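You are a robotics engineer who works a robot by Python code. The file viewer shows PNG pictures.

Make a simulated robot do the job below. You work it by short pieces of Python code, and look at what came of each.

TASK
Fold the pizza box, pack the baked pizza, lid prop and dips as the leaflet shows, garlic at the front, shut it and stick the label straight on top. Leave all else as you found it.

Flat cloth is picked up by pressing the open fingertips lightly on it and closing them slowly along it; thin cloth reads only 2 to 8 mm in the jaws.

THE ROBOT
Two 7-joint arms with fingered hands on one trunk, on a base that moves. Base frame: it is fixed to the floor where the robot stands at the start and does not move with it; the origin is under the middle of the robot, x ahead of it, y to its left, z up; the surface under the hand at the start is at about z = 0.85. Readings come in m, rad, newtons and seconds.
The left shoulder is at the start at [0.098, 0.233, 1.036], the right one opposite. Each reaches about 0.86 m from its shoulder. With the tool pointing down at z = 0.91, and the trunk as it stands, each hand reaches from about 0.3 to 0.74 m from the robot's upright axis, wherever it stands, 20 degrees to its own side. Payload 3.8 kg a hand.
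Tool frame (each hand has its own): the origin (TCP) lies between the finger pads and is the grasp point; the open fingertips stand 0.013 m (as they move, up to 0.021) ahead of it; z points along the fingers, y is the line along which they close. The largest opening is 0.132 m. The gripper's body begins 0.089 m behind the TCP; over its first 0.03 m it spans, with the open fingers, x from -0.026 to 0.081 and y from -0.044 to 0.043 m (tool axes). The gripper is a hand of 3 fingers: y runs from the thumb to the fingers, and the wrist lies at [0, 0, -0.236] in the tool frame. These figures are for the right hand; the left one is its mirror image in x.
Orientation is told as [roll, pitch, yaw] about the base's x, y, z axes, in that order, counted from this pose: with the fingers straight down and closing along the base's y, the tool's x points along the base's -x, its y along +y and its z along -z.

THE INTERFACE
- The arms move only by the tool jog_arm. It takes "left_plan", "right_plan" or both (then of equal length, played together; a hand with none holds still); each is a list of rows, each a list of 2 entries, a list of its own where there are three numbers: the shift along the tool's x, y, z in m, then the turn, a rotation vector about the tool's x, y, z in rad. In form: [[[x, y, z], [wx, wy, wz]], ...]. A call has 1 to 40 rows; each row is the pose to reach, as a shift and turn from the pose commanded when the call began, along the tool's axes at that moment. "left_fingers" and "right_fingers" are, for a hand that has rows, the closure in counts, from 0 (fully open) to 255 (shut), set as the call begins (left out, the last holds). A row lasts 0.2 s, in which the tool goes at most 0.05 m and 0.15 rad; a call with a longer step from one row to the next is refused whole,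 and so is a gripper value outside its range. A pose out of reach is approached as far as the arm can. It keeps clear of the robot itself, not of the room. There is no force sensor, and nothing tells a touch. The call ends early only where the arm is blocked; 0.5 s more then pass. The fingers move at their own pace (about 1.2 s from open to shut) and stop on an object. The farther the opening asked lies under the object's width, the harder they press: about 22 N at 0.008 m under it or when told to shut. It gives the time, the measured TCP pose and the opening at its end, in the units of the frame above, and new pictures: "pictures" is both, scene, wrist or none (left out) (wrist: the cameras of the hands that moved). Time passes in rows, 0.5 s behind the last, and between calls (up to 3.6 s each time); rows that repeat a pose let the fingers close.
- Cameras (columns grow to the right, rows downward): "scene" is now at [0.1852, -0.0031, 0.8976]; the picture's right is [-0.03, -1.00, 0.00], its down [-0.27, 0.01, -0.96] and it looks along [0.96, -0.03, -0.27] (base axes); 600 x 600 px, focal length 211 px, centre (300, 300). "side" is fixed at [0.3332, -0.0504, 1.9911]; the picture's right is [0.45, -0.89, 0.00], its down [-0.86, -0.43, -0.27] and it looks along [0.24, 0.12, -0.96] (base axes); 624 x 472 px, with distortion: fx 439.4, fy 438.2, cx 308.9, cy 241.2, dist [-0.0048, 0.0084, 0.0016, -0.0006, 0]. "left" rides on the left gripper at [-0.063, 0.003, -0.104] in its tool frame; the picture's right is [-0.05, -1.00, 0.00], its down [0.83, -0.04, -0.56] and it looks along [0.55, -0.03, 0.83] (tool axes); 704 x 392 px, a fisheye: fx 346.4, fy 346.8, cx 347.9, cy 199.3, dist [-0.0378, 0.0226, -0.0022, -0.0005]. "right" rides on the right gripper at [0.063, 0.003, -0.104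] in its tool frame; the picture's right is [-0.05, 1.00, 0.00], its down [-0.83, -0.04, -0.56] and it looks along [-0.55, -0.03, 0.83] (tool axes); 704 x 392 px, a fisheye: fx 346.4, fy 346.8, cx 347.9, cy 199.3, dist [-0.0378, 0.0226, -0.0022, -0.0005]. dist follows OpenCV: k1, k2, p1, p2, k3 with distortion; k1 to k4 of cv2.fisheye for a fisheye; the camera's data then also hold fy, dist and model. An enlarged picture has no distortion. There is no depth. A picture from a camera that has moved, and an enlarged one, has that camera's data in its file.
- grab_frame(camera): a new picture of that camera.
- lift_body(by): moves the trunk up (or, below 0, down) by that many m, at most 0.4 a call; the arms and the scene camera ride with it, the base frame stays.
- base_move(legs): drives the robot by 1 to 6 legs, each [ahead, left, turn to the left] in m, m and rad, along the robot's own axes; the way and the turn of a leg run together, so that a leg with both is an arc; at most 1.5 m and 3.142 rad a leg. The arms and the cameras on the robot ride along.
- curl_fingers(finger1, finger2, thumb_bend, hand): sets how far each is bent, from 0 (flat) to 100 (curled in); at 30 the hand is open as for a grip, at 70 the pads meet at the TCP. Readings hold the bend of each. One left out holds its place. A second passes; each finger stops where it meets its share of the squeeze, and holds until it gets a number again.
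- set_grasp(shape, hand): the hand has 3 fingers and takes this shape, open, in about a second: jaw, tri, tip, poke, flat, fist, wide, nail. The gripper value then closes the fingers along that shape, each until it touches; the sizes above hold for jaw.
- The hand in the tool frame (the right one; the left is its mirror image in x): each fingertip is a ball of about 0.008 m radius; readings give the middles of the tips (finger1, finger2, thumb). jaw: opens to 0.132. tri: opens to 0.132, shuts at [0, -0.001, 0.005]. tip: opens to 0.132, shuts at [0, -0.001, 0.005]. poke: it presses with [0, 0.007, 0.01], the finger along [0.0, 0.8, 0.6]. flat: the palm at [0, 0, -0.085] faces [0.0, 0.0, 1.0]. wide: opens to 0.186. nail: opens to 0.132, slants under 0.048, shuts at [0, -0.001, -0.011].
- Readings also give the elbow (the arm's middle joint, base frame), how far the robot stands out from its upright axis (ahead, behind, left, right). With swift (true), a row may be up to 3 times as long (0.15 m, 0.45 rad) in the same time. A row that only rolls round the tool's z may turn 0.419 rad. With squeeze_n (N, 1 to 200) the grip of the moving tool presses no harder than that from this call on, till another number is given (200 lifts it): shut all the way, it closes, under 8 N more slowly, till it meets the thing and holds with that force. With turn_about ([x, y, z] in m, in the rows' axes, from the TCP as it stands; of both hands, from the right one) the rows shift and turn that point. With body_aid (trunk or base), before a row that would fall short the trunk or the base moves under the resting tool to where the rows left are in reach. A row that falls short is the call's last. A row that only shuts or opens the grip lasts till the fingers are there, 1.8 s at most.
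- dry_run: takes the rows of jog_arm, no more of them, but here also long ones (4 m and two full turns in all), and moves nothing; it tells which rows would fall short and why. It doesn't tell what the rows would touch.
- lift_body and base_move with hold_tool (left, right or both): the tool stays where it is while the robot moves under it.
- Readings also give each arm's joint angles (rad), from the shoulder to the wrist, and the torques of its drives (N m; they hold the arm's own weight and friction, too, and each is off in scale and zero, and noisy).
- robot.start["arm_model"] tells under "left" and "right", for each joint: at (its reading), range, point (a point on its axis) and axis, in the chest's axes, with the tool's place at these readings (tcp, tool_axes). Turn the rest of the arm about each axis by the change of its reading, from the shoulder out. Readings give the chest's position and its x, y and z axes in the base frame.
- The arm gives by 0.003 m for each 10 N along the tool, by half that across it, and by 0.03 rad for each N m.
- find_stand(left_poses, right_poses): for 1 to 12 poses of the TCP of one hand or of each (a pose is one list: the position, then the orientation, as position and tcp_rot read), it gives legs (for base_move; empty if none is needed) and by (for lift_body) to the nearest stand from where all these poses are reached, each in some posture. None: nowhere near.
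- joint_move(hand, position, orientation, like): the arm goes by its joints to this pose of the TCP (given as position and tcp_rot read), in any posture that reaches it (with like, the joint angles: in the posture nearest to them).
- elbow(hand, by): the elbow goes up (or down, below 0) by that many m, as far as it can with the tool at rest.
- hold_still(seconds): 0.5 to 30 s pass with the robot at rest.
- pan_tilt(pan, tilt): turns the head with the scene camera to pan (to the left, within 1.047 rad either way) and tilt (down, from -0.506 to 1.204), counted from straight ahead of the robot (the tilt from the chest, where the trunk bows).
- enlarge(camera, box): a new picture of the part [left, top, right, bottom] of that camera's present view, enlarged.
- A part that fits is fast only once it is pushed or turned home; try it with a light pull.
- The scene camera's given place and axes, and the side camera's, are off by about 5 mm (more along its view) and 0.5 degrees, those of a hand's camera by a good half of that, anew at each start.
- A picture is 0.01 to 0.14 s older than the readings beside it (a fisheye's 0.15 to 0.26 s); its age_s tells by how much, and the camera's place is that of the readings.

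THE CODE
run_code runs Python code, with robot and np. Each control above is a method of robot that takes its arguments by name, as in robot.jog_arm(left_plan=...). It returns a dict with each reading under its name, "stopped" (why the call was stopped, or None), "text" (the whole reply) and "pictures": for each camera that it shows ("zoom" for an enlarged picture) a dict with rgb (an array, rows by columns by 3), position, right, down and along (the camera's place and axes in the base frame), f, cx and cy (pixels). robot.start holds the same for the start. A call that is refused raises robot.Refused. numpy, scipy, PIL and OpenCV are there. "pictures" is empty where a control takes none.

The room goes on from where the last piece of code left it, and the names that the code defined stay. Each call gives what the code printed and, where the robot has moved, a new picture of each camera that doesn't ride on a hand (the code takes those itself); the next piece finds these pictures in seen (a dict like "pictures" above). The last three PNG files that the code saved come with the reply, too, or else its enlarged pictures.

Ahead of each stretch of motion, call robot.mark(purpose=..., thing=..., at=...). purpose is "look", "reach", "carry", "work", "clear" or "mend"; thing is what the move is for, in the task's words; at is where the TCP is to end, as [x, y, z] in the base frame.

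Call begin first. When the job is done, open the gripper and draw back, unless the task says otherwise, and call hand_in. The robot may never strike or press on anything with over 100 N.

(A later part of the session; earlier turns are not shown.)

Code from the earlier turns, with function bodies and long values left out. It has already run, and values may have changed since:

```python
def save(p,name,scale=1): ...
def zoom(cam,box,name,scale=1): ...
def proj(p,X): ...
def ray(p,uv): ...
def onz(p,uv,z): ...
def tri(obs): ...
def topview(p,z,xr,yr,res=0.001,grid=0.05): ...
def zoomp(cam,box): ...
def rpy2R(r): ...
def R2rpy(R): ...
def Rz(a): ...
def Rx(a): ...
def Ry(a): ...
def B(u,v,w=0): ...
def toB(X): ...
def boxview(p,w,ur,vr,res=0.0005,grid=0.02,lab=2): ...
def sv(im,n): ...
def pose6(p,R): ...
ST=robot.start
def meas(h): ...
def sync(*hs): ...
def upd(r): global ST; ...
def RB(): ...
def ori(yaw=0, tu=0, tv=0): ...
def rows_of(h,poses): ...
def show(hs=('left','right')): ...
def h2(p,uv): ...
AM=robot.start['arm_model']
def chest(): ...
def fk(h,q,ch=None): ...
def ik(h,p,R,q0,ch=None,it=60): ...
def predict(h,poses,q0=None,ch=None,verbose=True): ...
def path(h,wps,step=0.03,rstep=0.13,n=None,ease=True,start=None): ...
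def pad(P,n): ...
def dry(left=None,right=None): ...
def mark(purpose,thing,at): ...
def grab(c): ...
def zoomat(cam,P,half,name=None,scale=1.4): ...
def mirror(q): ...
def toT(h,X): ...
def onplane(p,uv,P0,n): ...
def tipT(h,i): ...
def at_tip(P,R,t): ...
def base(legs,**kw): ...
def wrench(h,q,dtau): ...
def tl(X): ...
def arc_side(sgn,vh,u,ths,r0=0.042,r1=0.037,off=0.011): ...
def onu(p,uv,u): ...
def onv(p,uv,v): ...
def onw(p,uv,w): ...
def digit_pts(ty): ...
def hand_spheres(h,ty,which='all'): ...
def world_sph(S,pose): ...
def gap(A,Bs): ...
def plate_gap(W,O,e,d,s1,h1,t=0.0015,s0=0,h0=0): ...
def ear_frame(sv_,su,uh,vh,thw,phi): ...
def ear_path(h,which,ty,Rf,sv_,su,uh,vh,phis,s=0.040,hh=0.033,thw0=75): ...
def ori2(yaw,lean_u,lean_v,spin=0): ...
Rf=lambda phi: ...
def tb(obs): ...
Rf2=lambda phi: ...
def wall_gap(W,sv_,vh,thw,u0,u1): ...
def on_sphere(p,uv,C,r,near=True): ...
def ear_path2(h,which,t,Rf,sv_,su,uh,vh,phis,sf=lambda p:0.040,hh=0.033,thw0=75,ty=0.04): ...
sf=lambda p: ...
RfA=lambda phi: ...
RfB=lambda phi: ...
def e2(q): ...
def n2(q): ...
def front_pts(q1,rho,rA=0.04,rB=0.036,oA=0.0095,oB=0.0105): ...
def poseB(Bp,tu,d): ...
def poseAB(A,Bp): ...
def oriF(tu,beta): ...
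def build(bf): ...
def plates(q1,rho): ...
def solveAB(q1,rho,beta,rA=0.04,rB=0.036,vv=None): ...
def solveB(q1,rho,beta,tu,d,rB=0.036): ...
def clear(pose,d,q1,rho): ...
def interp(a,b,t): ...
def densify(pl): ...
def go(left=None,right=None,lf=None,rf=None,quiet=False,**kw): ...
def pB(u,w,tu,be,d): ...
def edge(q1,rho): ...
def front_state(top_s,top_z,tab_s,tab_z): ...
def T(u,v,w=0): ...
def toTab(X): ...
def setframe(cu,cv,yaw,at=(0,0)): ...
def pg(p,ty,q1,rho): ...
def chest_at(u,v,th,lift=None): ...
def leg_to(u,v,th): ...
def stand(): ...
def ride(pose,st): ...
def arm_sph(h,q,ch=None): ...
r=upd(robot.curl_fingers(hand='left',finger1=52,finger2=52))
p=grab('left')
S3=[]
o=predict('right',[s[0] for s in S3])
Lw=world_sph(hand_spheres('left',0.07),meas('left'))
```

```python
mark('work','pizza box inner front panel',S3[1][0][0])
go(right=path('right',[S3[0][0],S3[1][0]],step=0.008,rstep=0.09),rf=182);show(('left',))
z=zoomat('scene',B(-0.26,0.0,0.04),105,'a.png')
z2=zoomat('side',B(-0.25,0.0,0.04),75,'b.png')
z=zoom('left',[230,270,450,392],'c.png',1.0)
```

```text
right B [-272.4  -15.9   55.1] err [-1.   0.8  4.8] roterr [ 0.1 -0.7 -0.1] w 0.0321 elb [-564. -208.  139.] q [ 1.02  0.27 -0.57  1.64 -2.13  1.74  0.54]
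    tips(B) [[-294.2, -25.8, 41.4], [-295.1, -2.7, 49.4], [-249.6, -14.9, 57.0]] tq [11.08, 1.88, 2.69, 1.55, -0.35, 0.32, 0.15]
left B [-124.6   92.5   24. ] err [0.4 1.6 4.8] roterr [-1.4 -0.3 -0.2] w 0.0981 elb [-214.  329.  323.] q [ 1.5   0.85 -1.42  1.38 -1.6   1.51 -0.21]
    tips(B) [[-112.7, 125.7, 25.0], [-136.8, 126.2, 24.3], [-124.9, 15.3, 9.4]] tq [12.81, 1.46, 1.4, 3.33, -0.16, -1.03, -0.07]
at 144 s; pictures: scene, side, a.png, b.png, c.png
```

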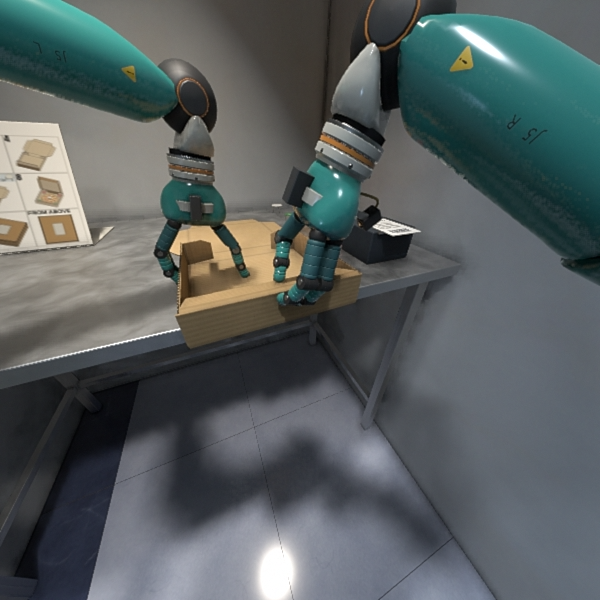

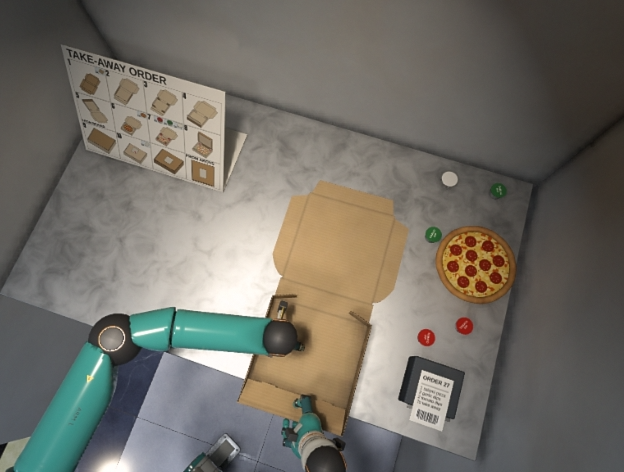

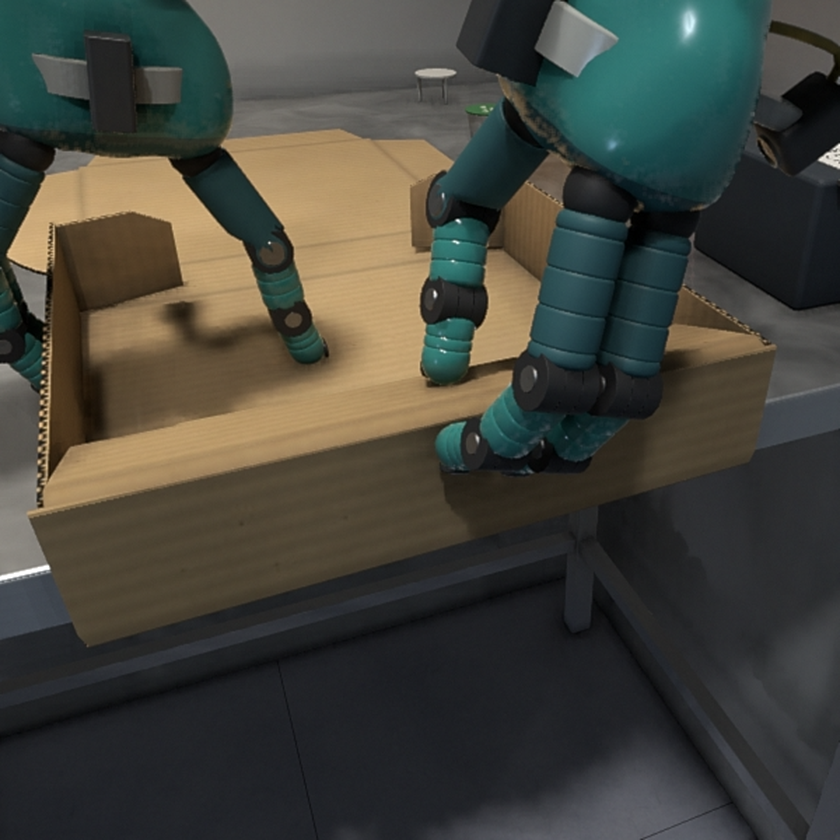

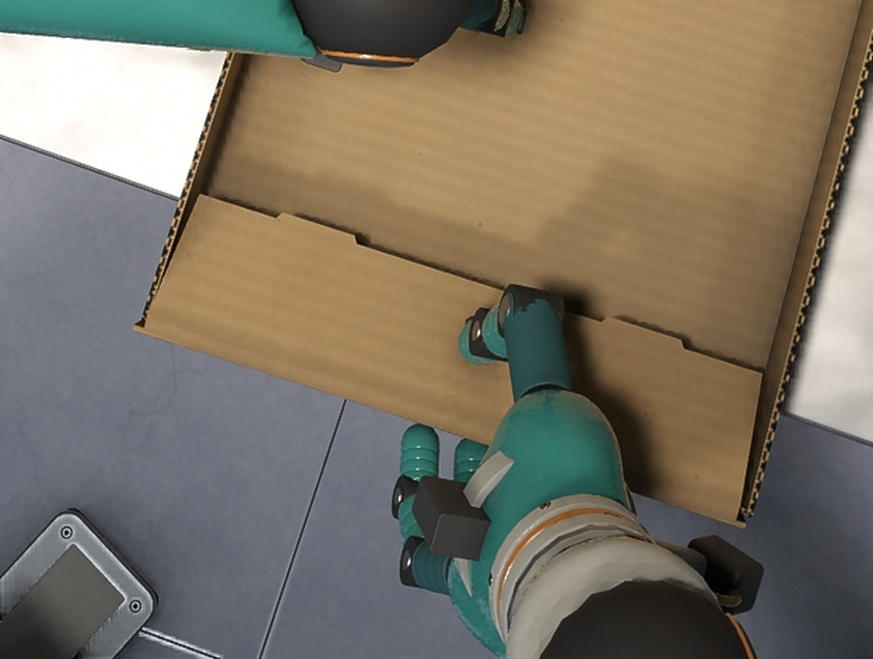

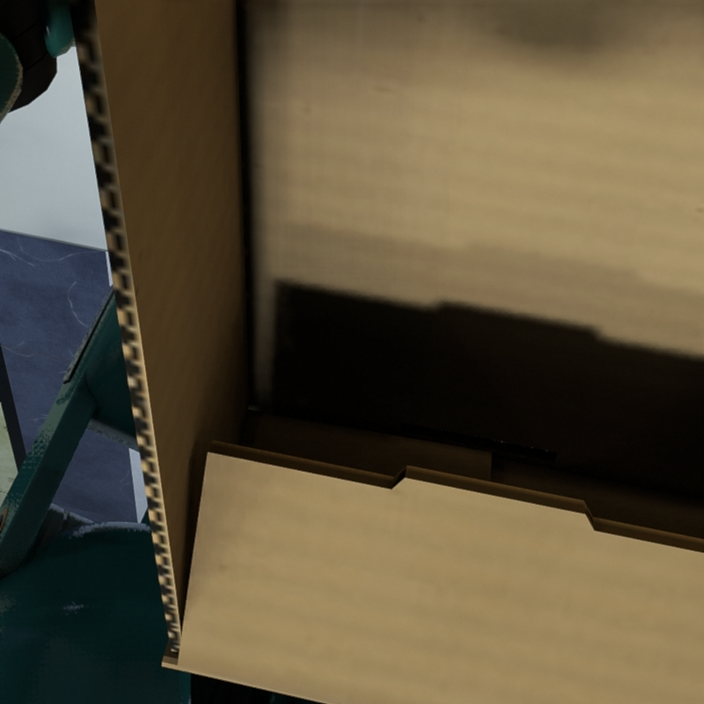

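```python
dz=np.array([0,0,-0.003])
Pa=(S3[2][0][0]+dz,S3[2][0][1])
pose,d,tu,oA,oB=solveAB(89,150,15,0.037,0.031);Pb_=(pose[0]+dz,pose[1]);print(toB(pose[0]),d,tu)
mark('work','pizza box inner front panel',Pb_[0])
go(right=path('right',[Pa],step=0.005,rstep=0.09))
go(right=path('right',[Pb_],step=0.004,rstep=0.06),rf=200);show(('left',))
z=zoomat('scene',B(-0.26,0.0,0.04),105,'a.png')
z2=zoomat('side',B(-0.25,0.0,0.04),75,'b.png')
z=zoom('left',[230,270,450,392],'c.png',1.0)
```

```text
[-0.27490918 -0.0162941   0.04122616] 0.04153026244228809 -2.5485718929418923
right B [-272.3  -15.2   46.8] err [-0.3  1.2  4. ] roterr [ 0.2 -0.5 -0.2] w 0.0355 elb [-532. -211.  180.] q [ 1.18  0.29 -0.72  1.46 -1.99  1.76  0.61]
    tips(B) [[-296.7, -25.9, 37.7], [-298.0, -2.3, 43.9], [-247.0, -14.7, 43.9]] tq [13.11, 1.73, 3.38, 1.87, -0.05, 0.42, 0.12]
right B [-273.2  -16.3   39.5] err [ 1.7 -0.1  1.3] roterr [ 0.4 -0.6 -0.2] w 0.036 elb [-524. -209.  193.] q [ 1.23  0.29 -0.78  1.38 -1.92  1.75  0.62]
    tips(B) [[-296.3, -26.9, 33.7], [-295.0, -4.2, 40.0], [-246.0, -15.4, 35.2]] tq [12.99, 1.57, 3.32, 2.03, 0.3, 0.94, 0.12]
left B [-124.6   92.2   24. ] err [0.4 1.3 4.8] roterr [-1.4 -0.3 -0.2] w 0.0981 elb [-216.  329.  323.] q [ 1.5   0.85 -1.42  1.38 -1.6   1.51 -0.21]
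    tips(B) [[-112.7, 125.4, 25.0], [-136.8, 125.9, 24.3], [-124.8, 15.0, 9.4]] tq [12.62, 1.79, 1.67, 3.33, -0.34, -1.08, -0.03]
at 146 s; pictures: scene, side, a.png, b.png, c.png
```

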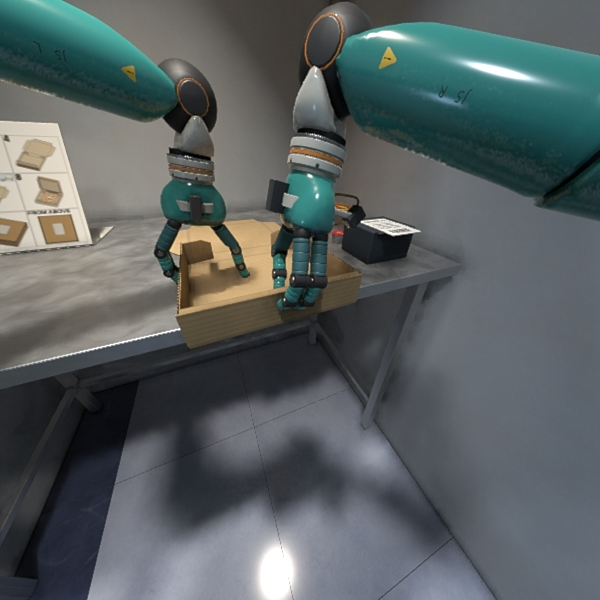

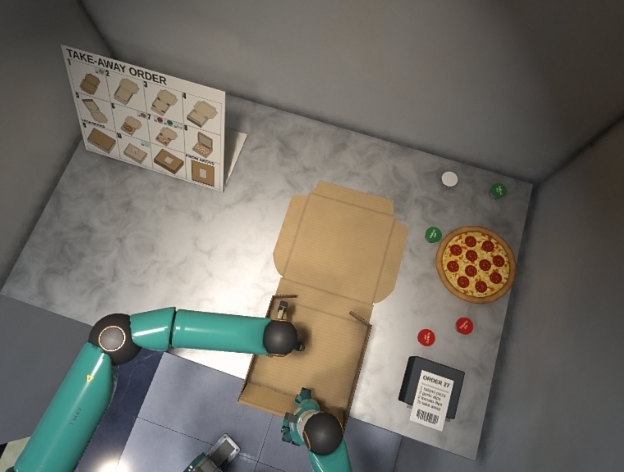

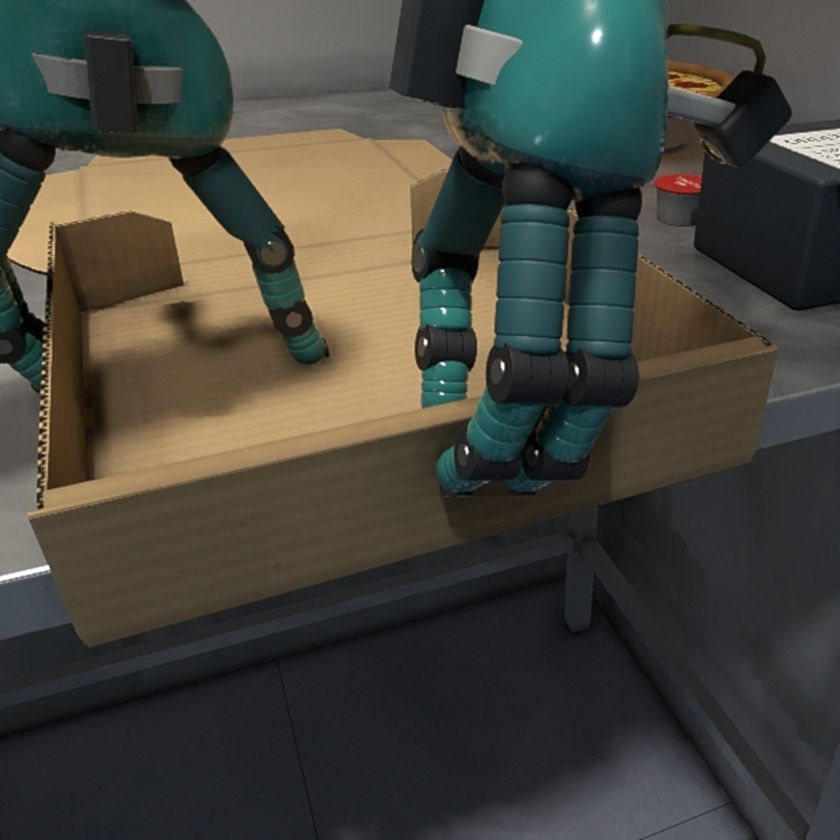

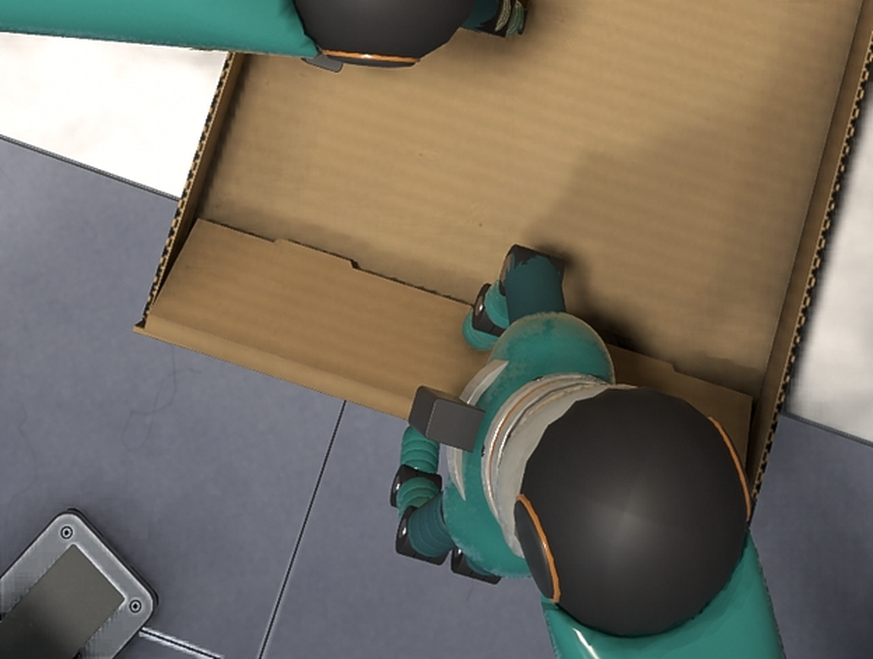

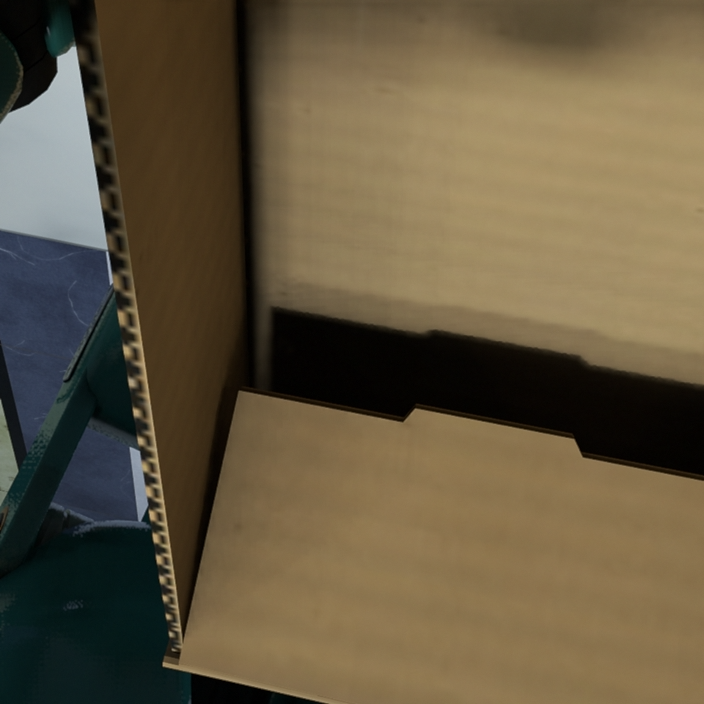

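```python
S4=[]
for (q1,rho,be,rA,rB) in [(89,150,15,0.032,0.039),(89.5,163,15,0.028,0.039),(90,179,15,0.025,0.038)]:
    pose,d,tu,oA,oB=solveAB(q1,rho,be,rA,rB);S4.append((pose,d))
    print(q1,rho,np.round(toB(pose[0])*1000,1),'d',round(d,4),'c',round(255*(1-(d-0.017)/0.132)),'tu',round(tu,1),round(oA,4),round(oB,4))
o=predict('right',[s[0] for s in S4])
mark('work','pizza box inner front panel',S4[1][0][0])
go(right=path('right',[S4[0][0]],n=2),rf=215)
go(right=path('right',[S4[1][0]],n=2),rf=232);show(('left',))
z=zoomat('scene',B(-0.26,0.0,0.04),105,'a.png')
z2=zoomat('side',B(-0.25,0.0,0.04),75,'b.png')
z=zoom('left',[230,270,450,392],'c.png',1.0)
```

```text
89 150 [-272.7  -16.3   35.3] d 0.0458 c 199 tu -4.6 0.0099 0.011
89.5 163 [-275.6  -16.3   29.8] d 0.0395 c 212 tu -9.8 0.0102 0.0109
90 179 [-280.2  -16.3   25.8] d 0.0302 c 229 tu -16.8 0.0105 0.0107
right maxerr 0.0000 elbow v range -0.2 -0.17 end elbow [-0.497 -0.17   0.217] q [ 1.33  0.17 -0.81  1.02 -1.82  1.87  0.52]
right B [-272.9  -16.2   38.8] err [-0.2  0.1  3.5] roterr [ 0.2 -0.4 -0.4] w 0.0349 elb [-519. -205.  200.] q [ 1.25  0.27 -0.78  1.32 -1.9   1.77  0.6 ]
    tips(B) [[-296.2, -26.7, 34.0], [-294.7, -4.0, 40.1], [-248.6, -15.4, 33.6]] tq [12.63, 1.91, 3.21, 2.02, 0.19, 0.48, 0.1]
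right B [-275.6  -16.1   33.4] err [0.  0.2 3.6] roterr [-0.1 -0.4 -0.2] w 0.0349 elb [-508. -199.  218.] q [ 1.31  0.26 -0.86  1.2  -1.8   1.77  0.58]
    tips(B) [[-299.3, -26.7, 30.8], [-297.2, -3.9, 36.6], [-251.9, -15.3, 26.0]] tq [13.4, 2.14, 3.8, 1.67, 0.26, 0.75, 0.03]
left B [-124.6   92.2   24. ] err [0.4 1.3 4.8] roterr [-1.5 -0.3 -0.2] w 0.0981 elb [-216.  329.  323.] q [ 1.5   0.85 -1.42  1.38 -1.6   1.51 -0.21]
    tips(B) [[-112.7, 125.4, 24.9], [-136.8, 125.9, 24.3], [-124.8, 15.0, 9.5]] tq [12.54, 1.13, 1.57, 2.31, -0.38, -0.85, -0.11]
at 149 s; pictures: scene, side, a.png, b.png, c.png
```

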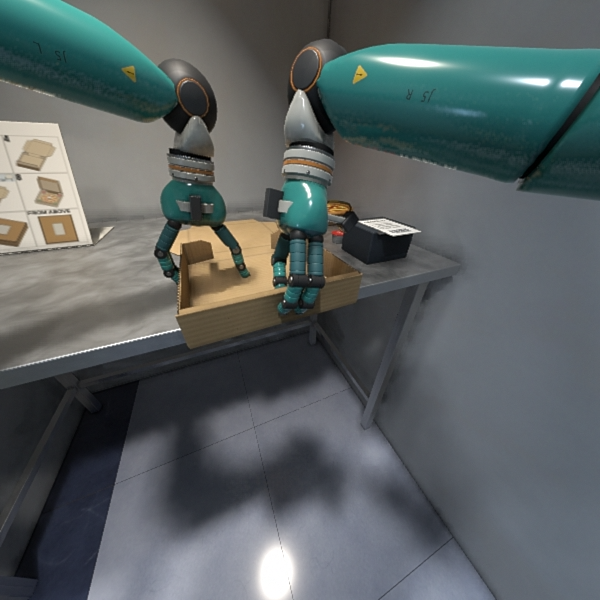

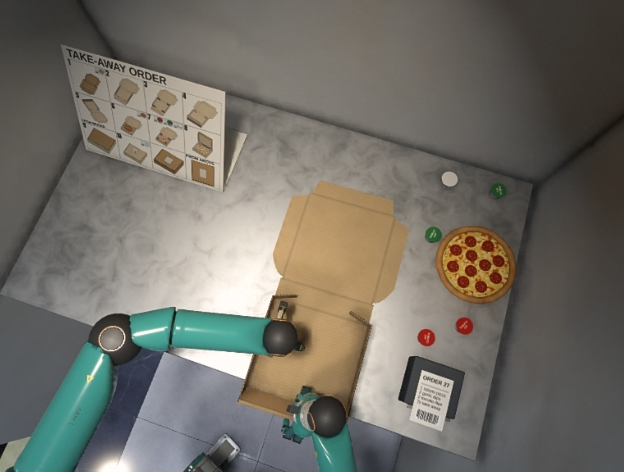

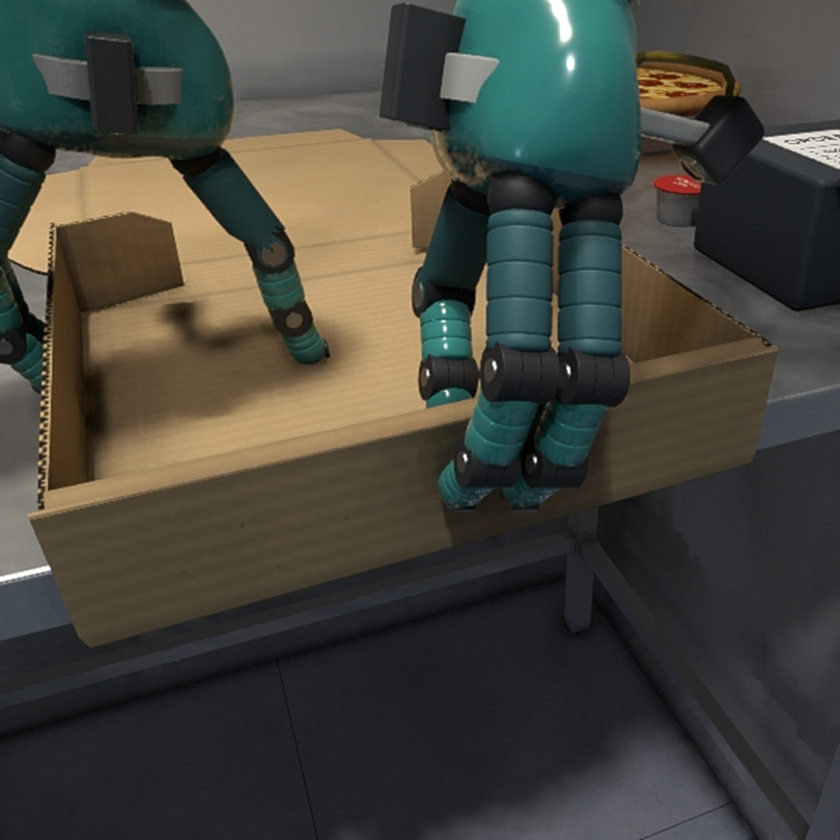

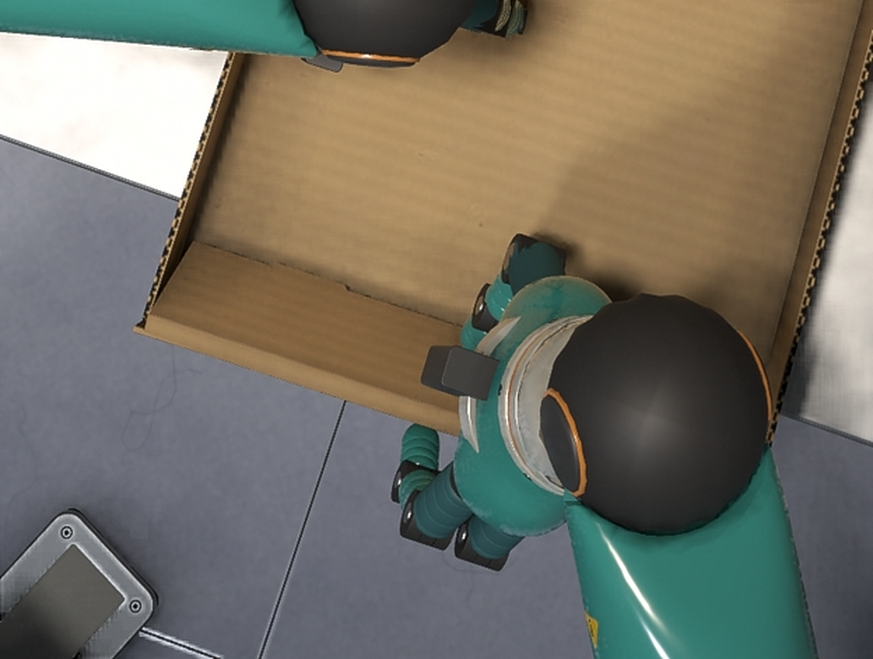

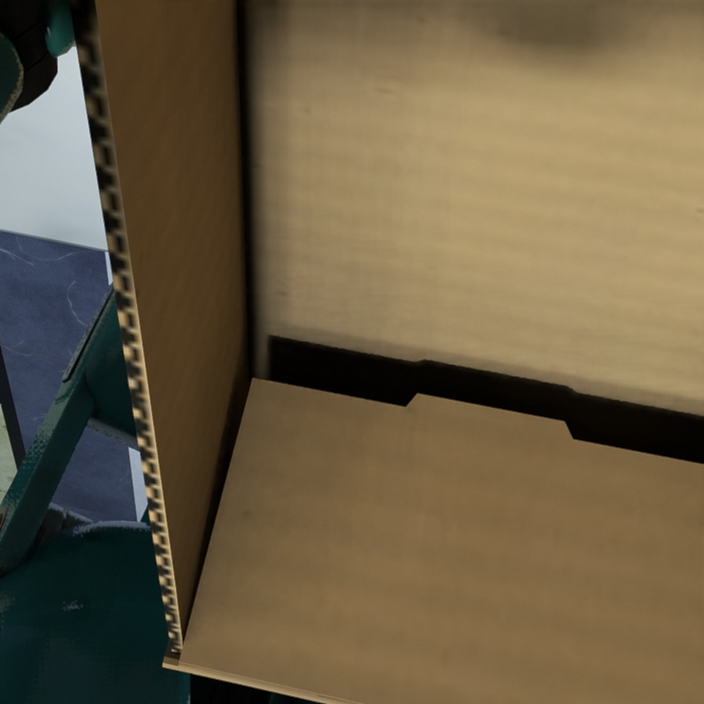

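```python
print(ST['right_bend'],ST['right_fingertips'])
r=upd(robot.curl_fingers(hand='right',thumb_bend=76));print(r['stopped'],ST['right_bend'],ST['right_fingertips']);show()
z=zoomat('scene',B(-0.26,0.0,0.04),105,'a.png')
z2=zoomat('side',B(-0.25,0.0,0.04),75,'b.png')
z=zoom('left',[230,270,450,392],'c.png',1.0)
```

```text
[61.0, 62.0, 59.0] [[0.012, 0.0229, 0.0035], [-0.0116, 0.0219, 0.0035], [0.0, -0.0246, 0.0035]]
None [61.0, 62.0, 66.0] [[0.012, 0.0229, 0.0035], [-0.0116, 0.0219, 0.0035], [0.0002, -0.0194, 0.0062]]
left B [-124.6   92.1   23.9] err [0.4 1.2 4.7] roterr [-1.5 -0.3 -0.2] w 0.0981 elb [-216.  329.  323.] q [ 1.5   0.85 -1.42  1.38 -1.6   1.51 -0.21]
    tips(B) [[-112.7, 125.3, 24.8], [-136.8, 125.8, 24.2], [-124.9, 14.9, 9.4]] tq [12.93, 1.53, 1.76, 2.58, -0.45, -0.9, -0.07]
right B [-275.1  -16.4   32.4] err [ 0.5 -0.1  2.6] roterr [-0.  -0.2 -0.2] w 0.0283 elb [-508. -199.  218.] q [ 1.31  0.26 -0.86  1.2  -1.8   1.77  0.58]
    tips(B) [[-298.8, -27.0, 29.8], [-296.7, -4.2, 35.7], [-257.0, -15.1, 23.2]] tq [13.83, 1.73, 3.95, 2.32, 0.69, 0.91, 0.04]
at 152 s; pictures: scene, side, a.png, b.png, c.png
```

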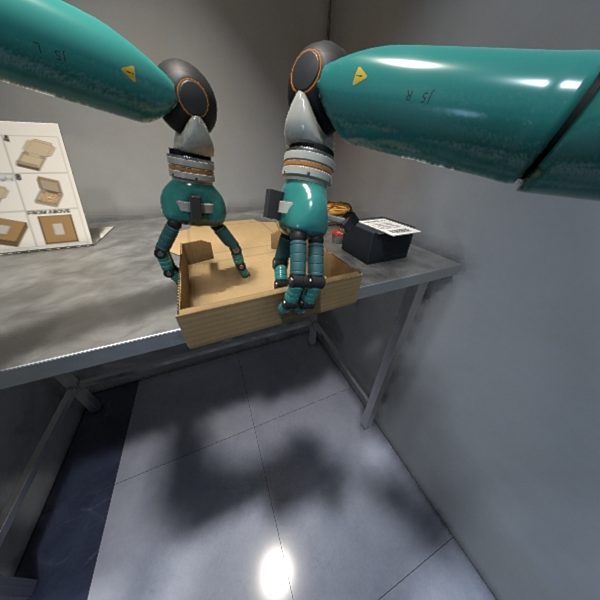

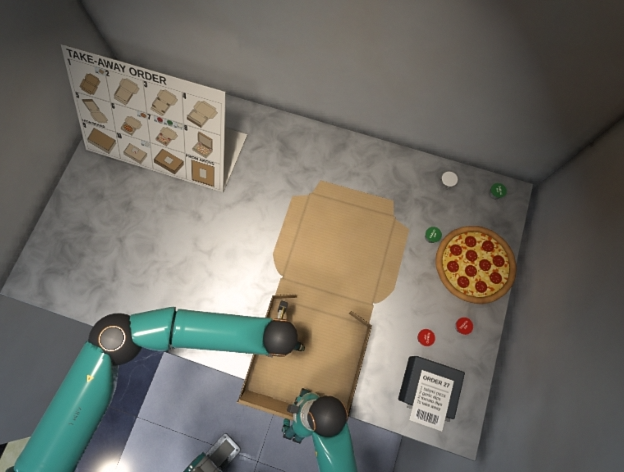

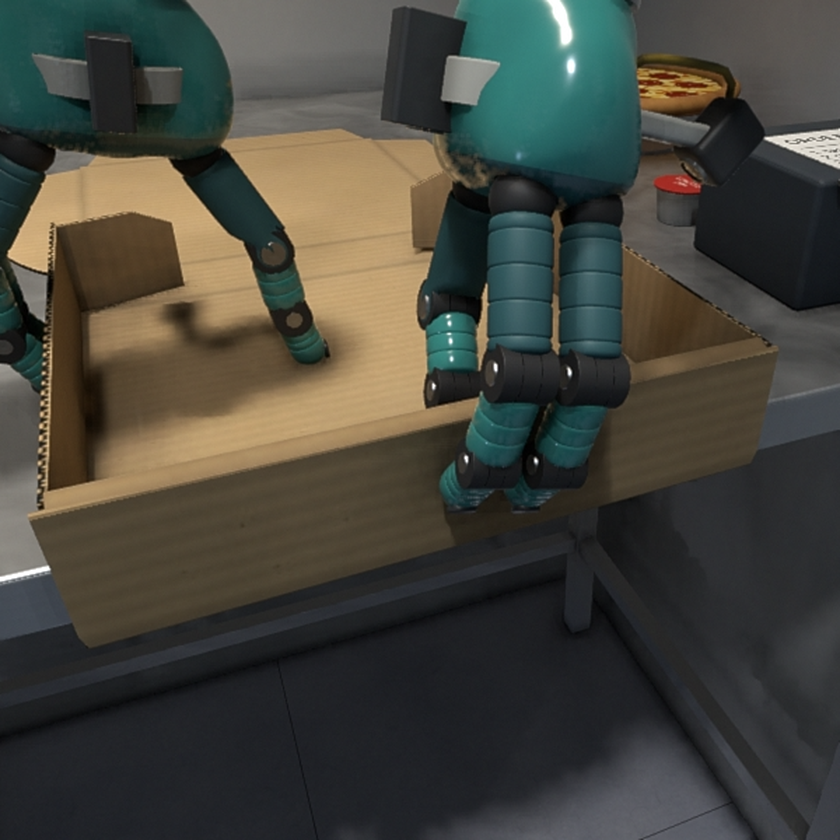

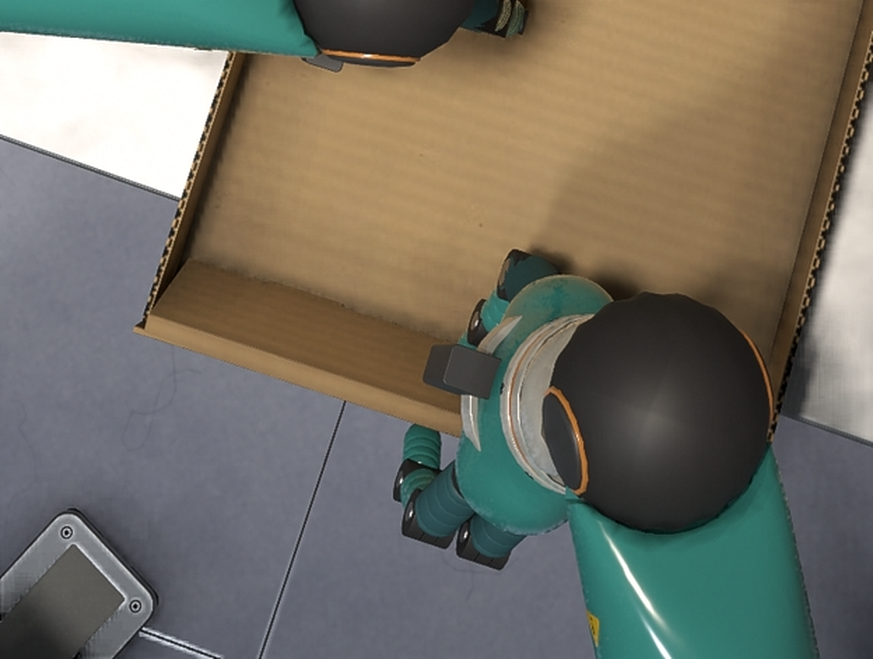

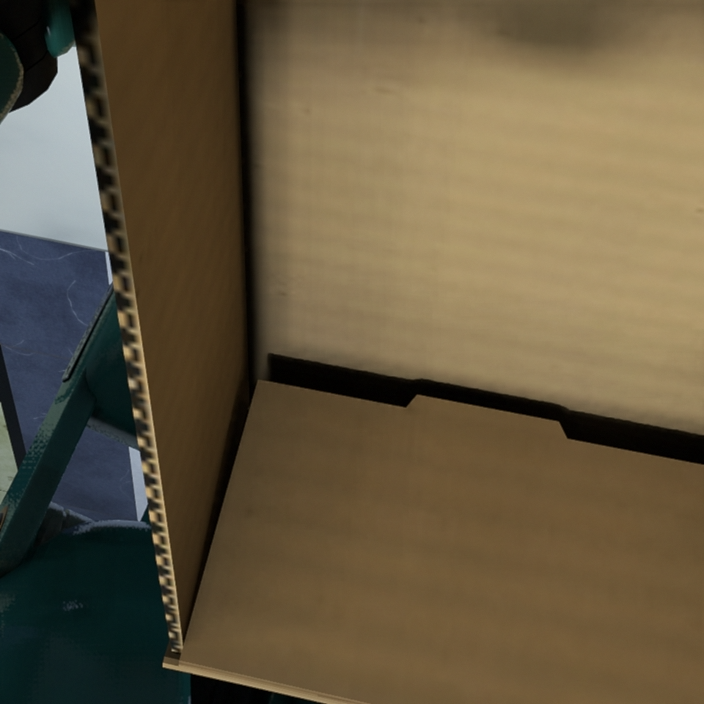

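```python
Rr=oriF(-16,-15)
Pc=at_tip(B(-0.2975,-0.0155,0.0255),Rr,[0,0.0225,0.0035])
print(toB(Pc[0]),toB(Pc[0]+Rr@np.array([0,-0.0194,0.0062])))
mark('work','pizza box inner front panel',Pc[0])
go(right=path('right',[Pc],n=3));print(ST['right_bend'])
z=zoomat('scene',B(-0.26,0.0,0.04),105,'a.png')
z2=zoomat('side',B(-0.25,0.0,0.04),75,'b.png')
z=zoom('left',[230,270,450,392],'c.png',1.0)
```

```text
[-0.27493975 -0.01640587  0.02254794] [-0.257942   -0.01480119  0.01144382]
right B [-275.1  -17.8   25.7] err [-0.1 -1.4  3.2] roterr [-0.1 -0.5 -0.1] w 0.0261 elb [-495. -180.  234.] q [ 1.38  0.21 -0.93  1.02 -1.71  1.78  0.53]
    tips(B) [[-298.9, -28.5, 25.6], [-296.3, -5.7, 31.2], [-259.7, -16.9, 16.4]] tq [14.04, 2.15, 3.22, 1.69, 0.44, 1.0, 0.09]
[61.0, 62.0, 66.0]
at 153 s; pictures: scene, side, a.png, b.png, c.png
```

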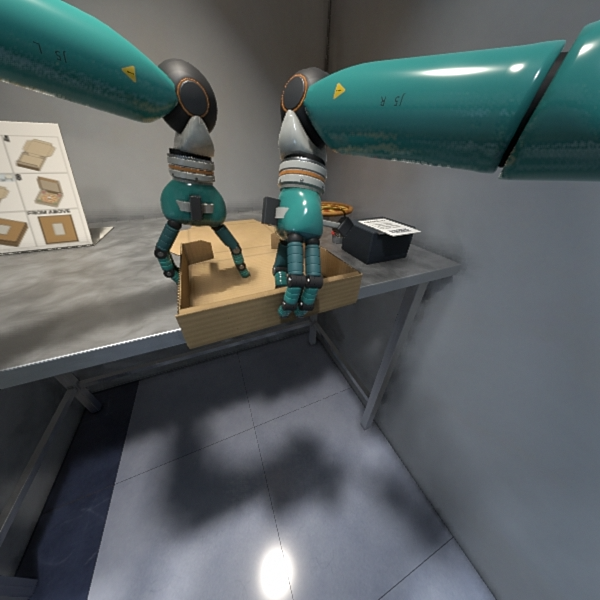

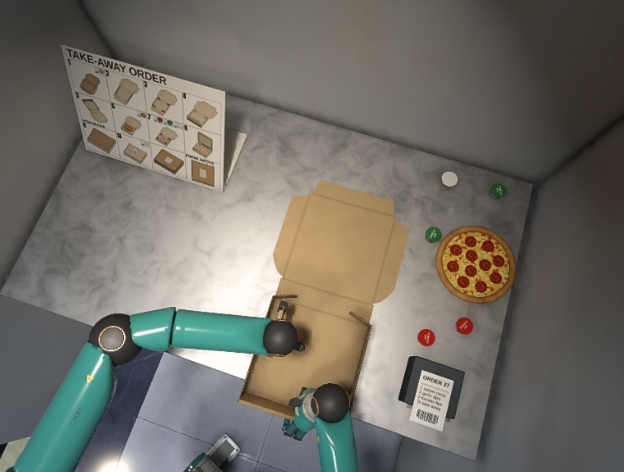

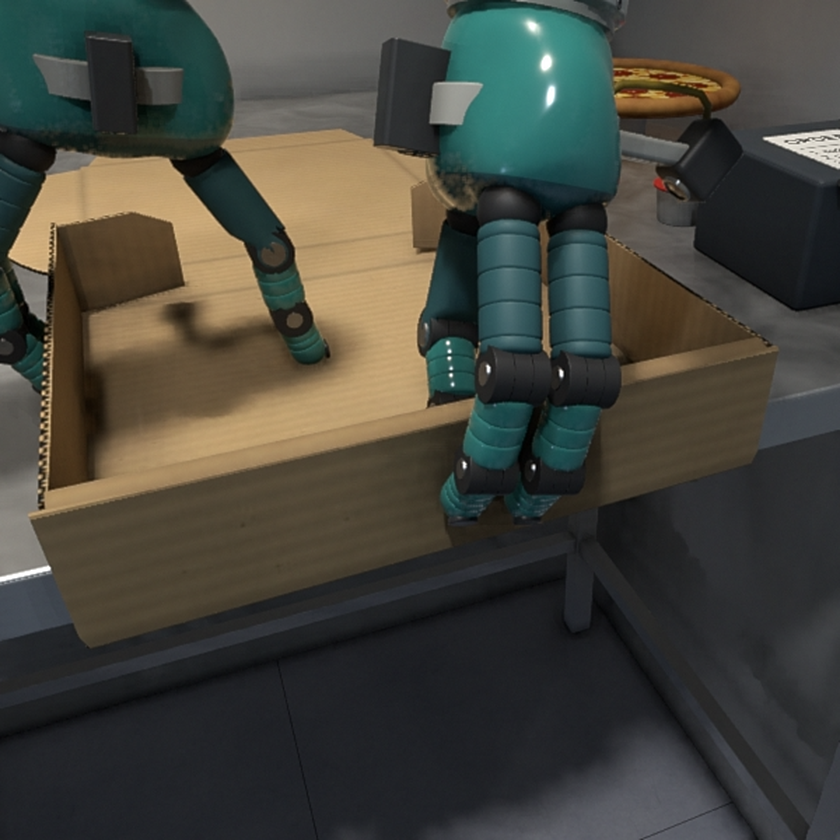

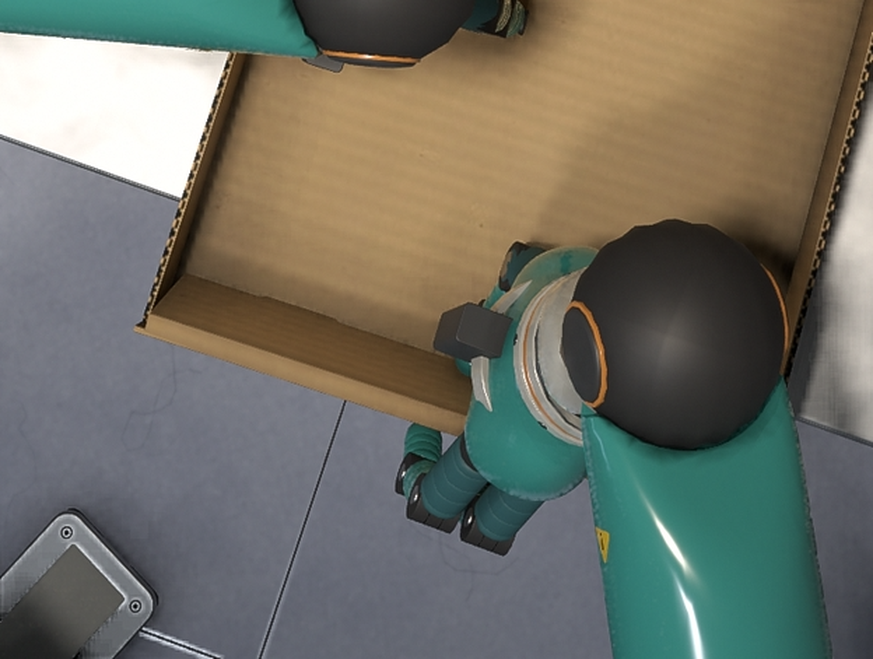

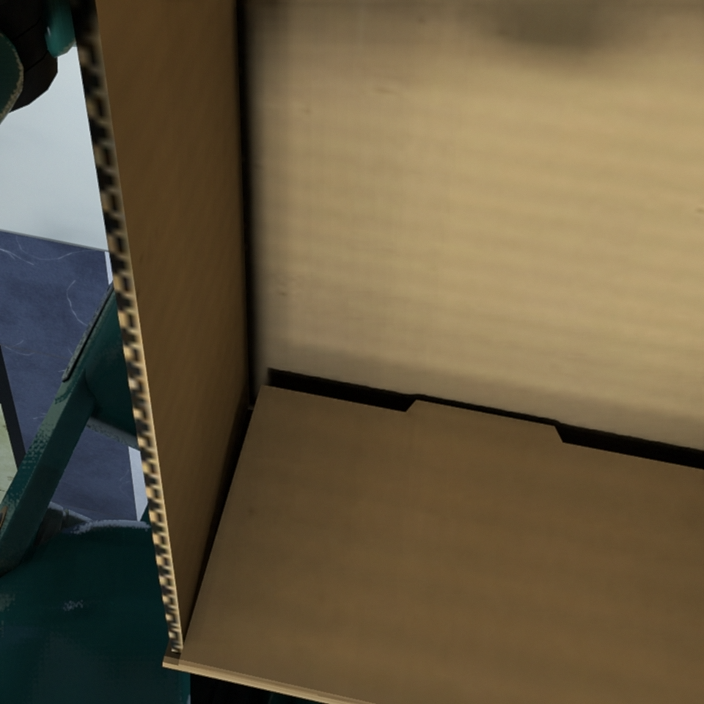

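```python
r=upd(robot.curl_fingers(hand='right',thumb_bend=80));print(r['stopped'],ST['right_bend'],ST['right_fingertips']);show()
z=zoomat('scene',B(-0.26,0.0,0.04),105,'a.png')
z2=zoomat('side',B(-0.25,0.0,0.04),75,'b.png')
z=zoom('left',[230,270,450,392],'c.png',1.0)
```

```text
None [61.0, 61.0, 69.0] [[0.012, 0.0229, 0.0035], [-0.012, 0.0229, 0.0057], [0.0, -0.0074, 0.0021]]
left B [-125.9   88.2   23.7] err [-0.9 -2.6  4.5] roterr [-1.8  0.1 -0.8] w 0.1042 elb [-216.  328.  323.] q [ 1.5   0.85 -1.42  1.38 -1.6   1.51 -0.22]
    tips(B) [[-113.1, 126.8, 24.1], [-136.9, 127.0, 25.1], [-127.6, 9.0, 9.1]] tq [12.09, 4.88, 0.37, 1.06, -1.4, 0.37, 0.08]
right B [-274.2  -17.1   23.2] err [ 0.7 -0.7  0.7] roterr [-0.2 -0.3 -0.3] w 0.0175 elb [-495. -180.  234.] q [ 1.38  0.21 -0.93  1.01 -1.71  1.78  0.53]
    tips(B) [[-298.1, -27.6, 23.2], [-296.9, -3.9, 27.0], [-267.7, -16.6, 19.2]] tq [15.13, 2.12, 4.59, 2.72, 1.23, 1.28, 0.03]
at 154 s; pictures: scene, side, a.png, b.png, c.png
```

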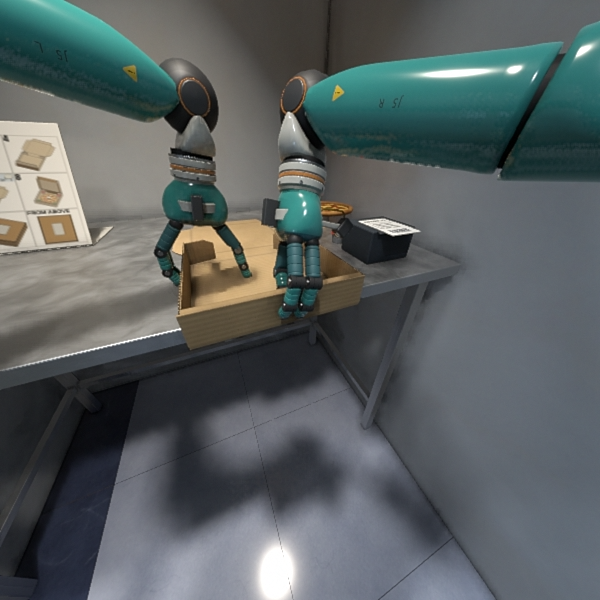

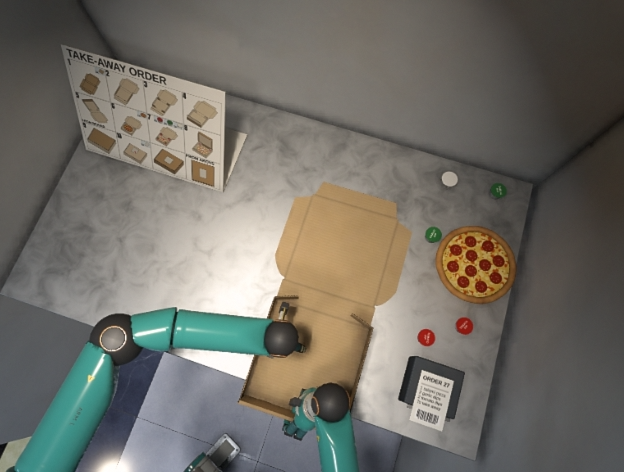

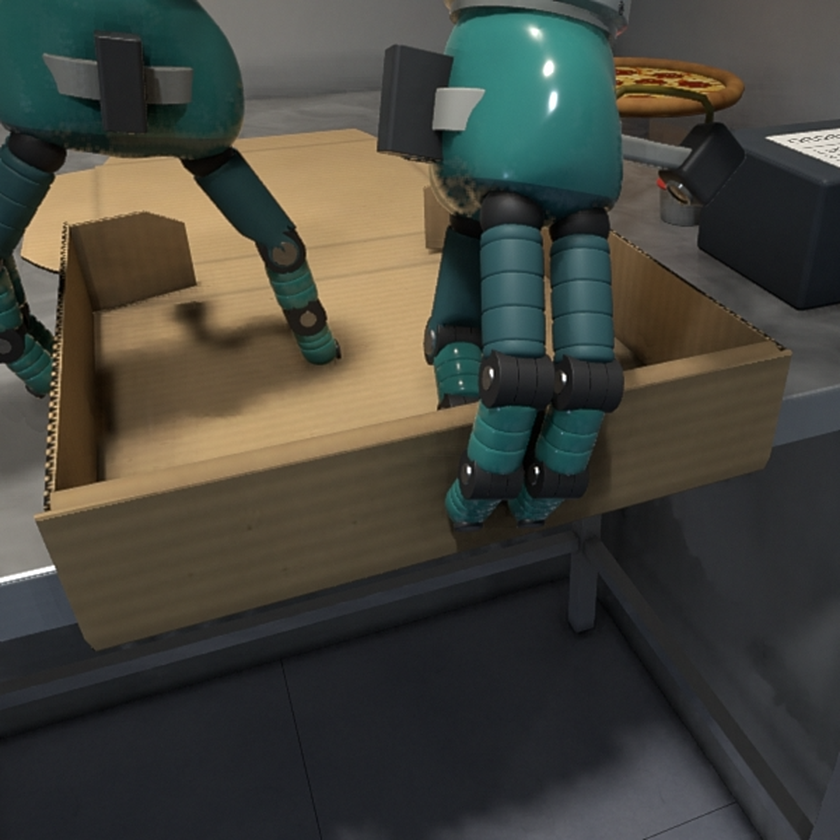

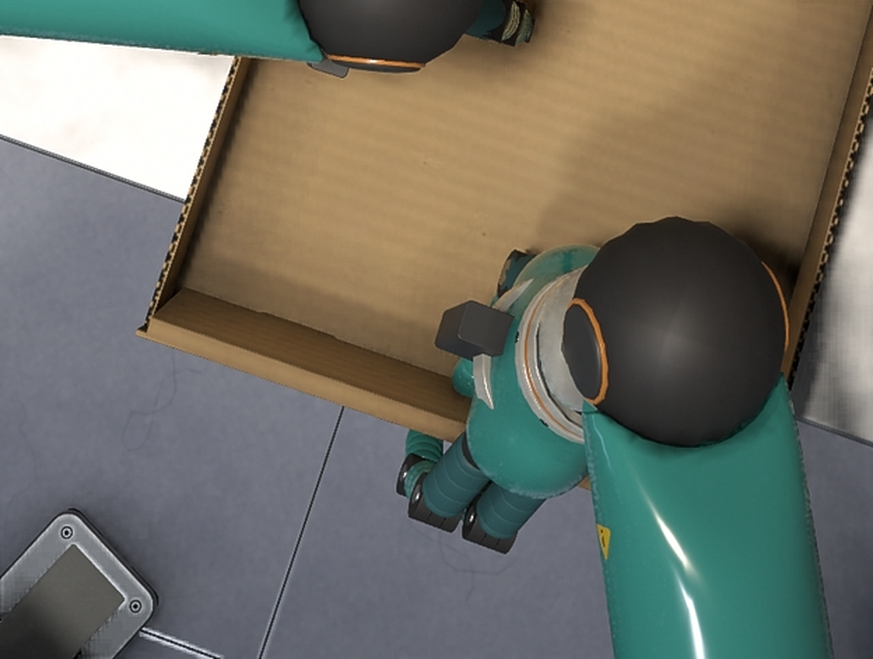

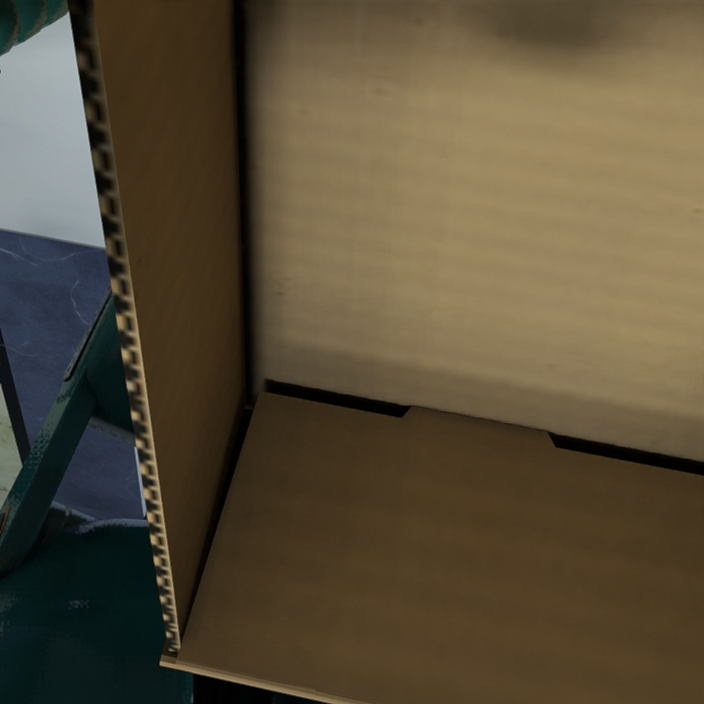

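```python
r=upd(robot.curl_fingers(hand='right',thumb_bend=88));print(r['stopped'],ST['right_bend'],ST['right_fingertips']);show()
z=zoomat('scene',B(-0.26,0.0,0.04),105,'a.png')
z2=zoomat('side',B(-0.27,0.08,0.04),40,'b.png')
z=zoom('left',[270,320,400,392],'c.png',1.0)
```

```text
None [61.0, 61.0, 70.0] [[0.012, 0.0229, 0.0035], [-0.0119, 0.024, 0.0049], [0.0004, -0.0039, 0.0007]]
left B [-126.1   88.4   23.4] err [-1.1 -2.5  4.2] roterr [-1.8  0.2 -0.9] w 0.1036 elb [-216.  328.  323.] q [ 1.5   0.85 -1.42  1.38 -1.6   1.51 -0.22]
    tips(B) [[-113.3, 126.9, 23.8], [-137.4, 127.0, 24.4], [-128.1, 9.1, 8.8]] tq [12.38, 5.48, 0.17, 0.69, -1.5, 0.26, 0.17]
right B [-273.8  -16.8   22.8] err [ 1.2 -0.3  0.3] roterr [-0.  -0.3 -0.1] w 0.0159 elb [-493. -181.  235.] q [ 1.38  0.21 -0.93  1.01 -1.71  1.78  0.52]
    tips(B) [[-297.6, -27.4, 22.8], [-297.3, -4.0, 27.7], [-270.2, -17.0, 21.0]] tq [15.11, 2.0, 4.53, 2.84, 1.33, 1.79, 0.06]
at 155 s; pictures: scene, side, a.png, b.png, c.png
```

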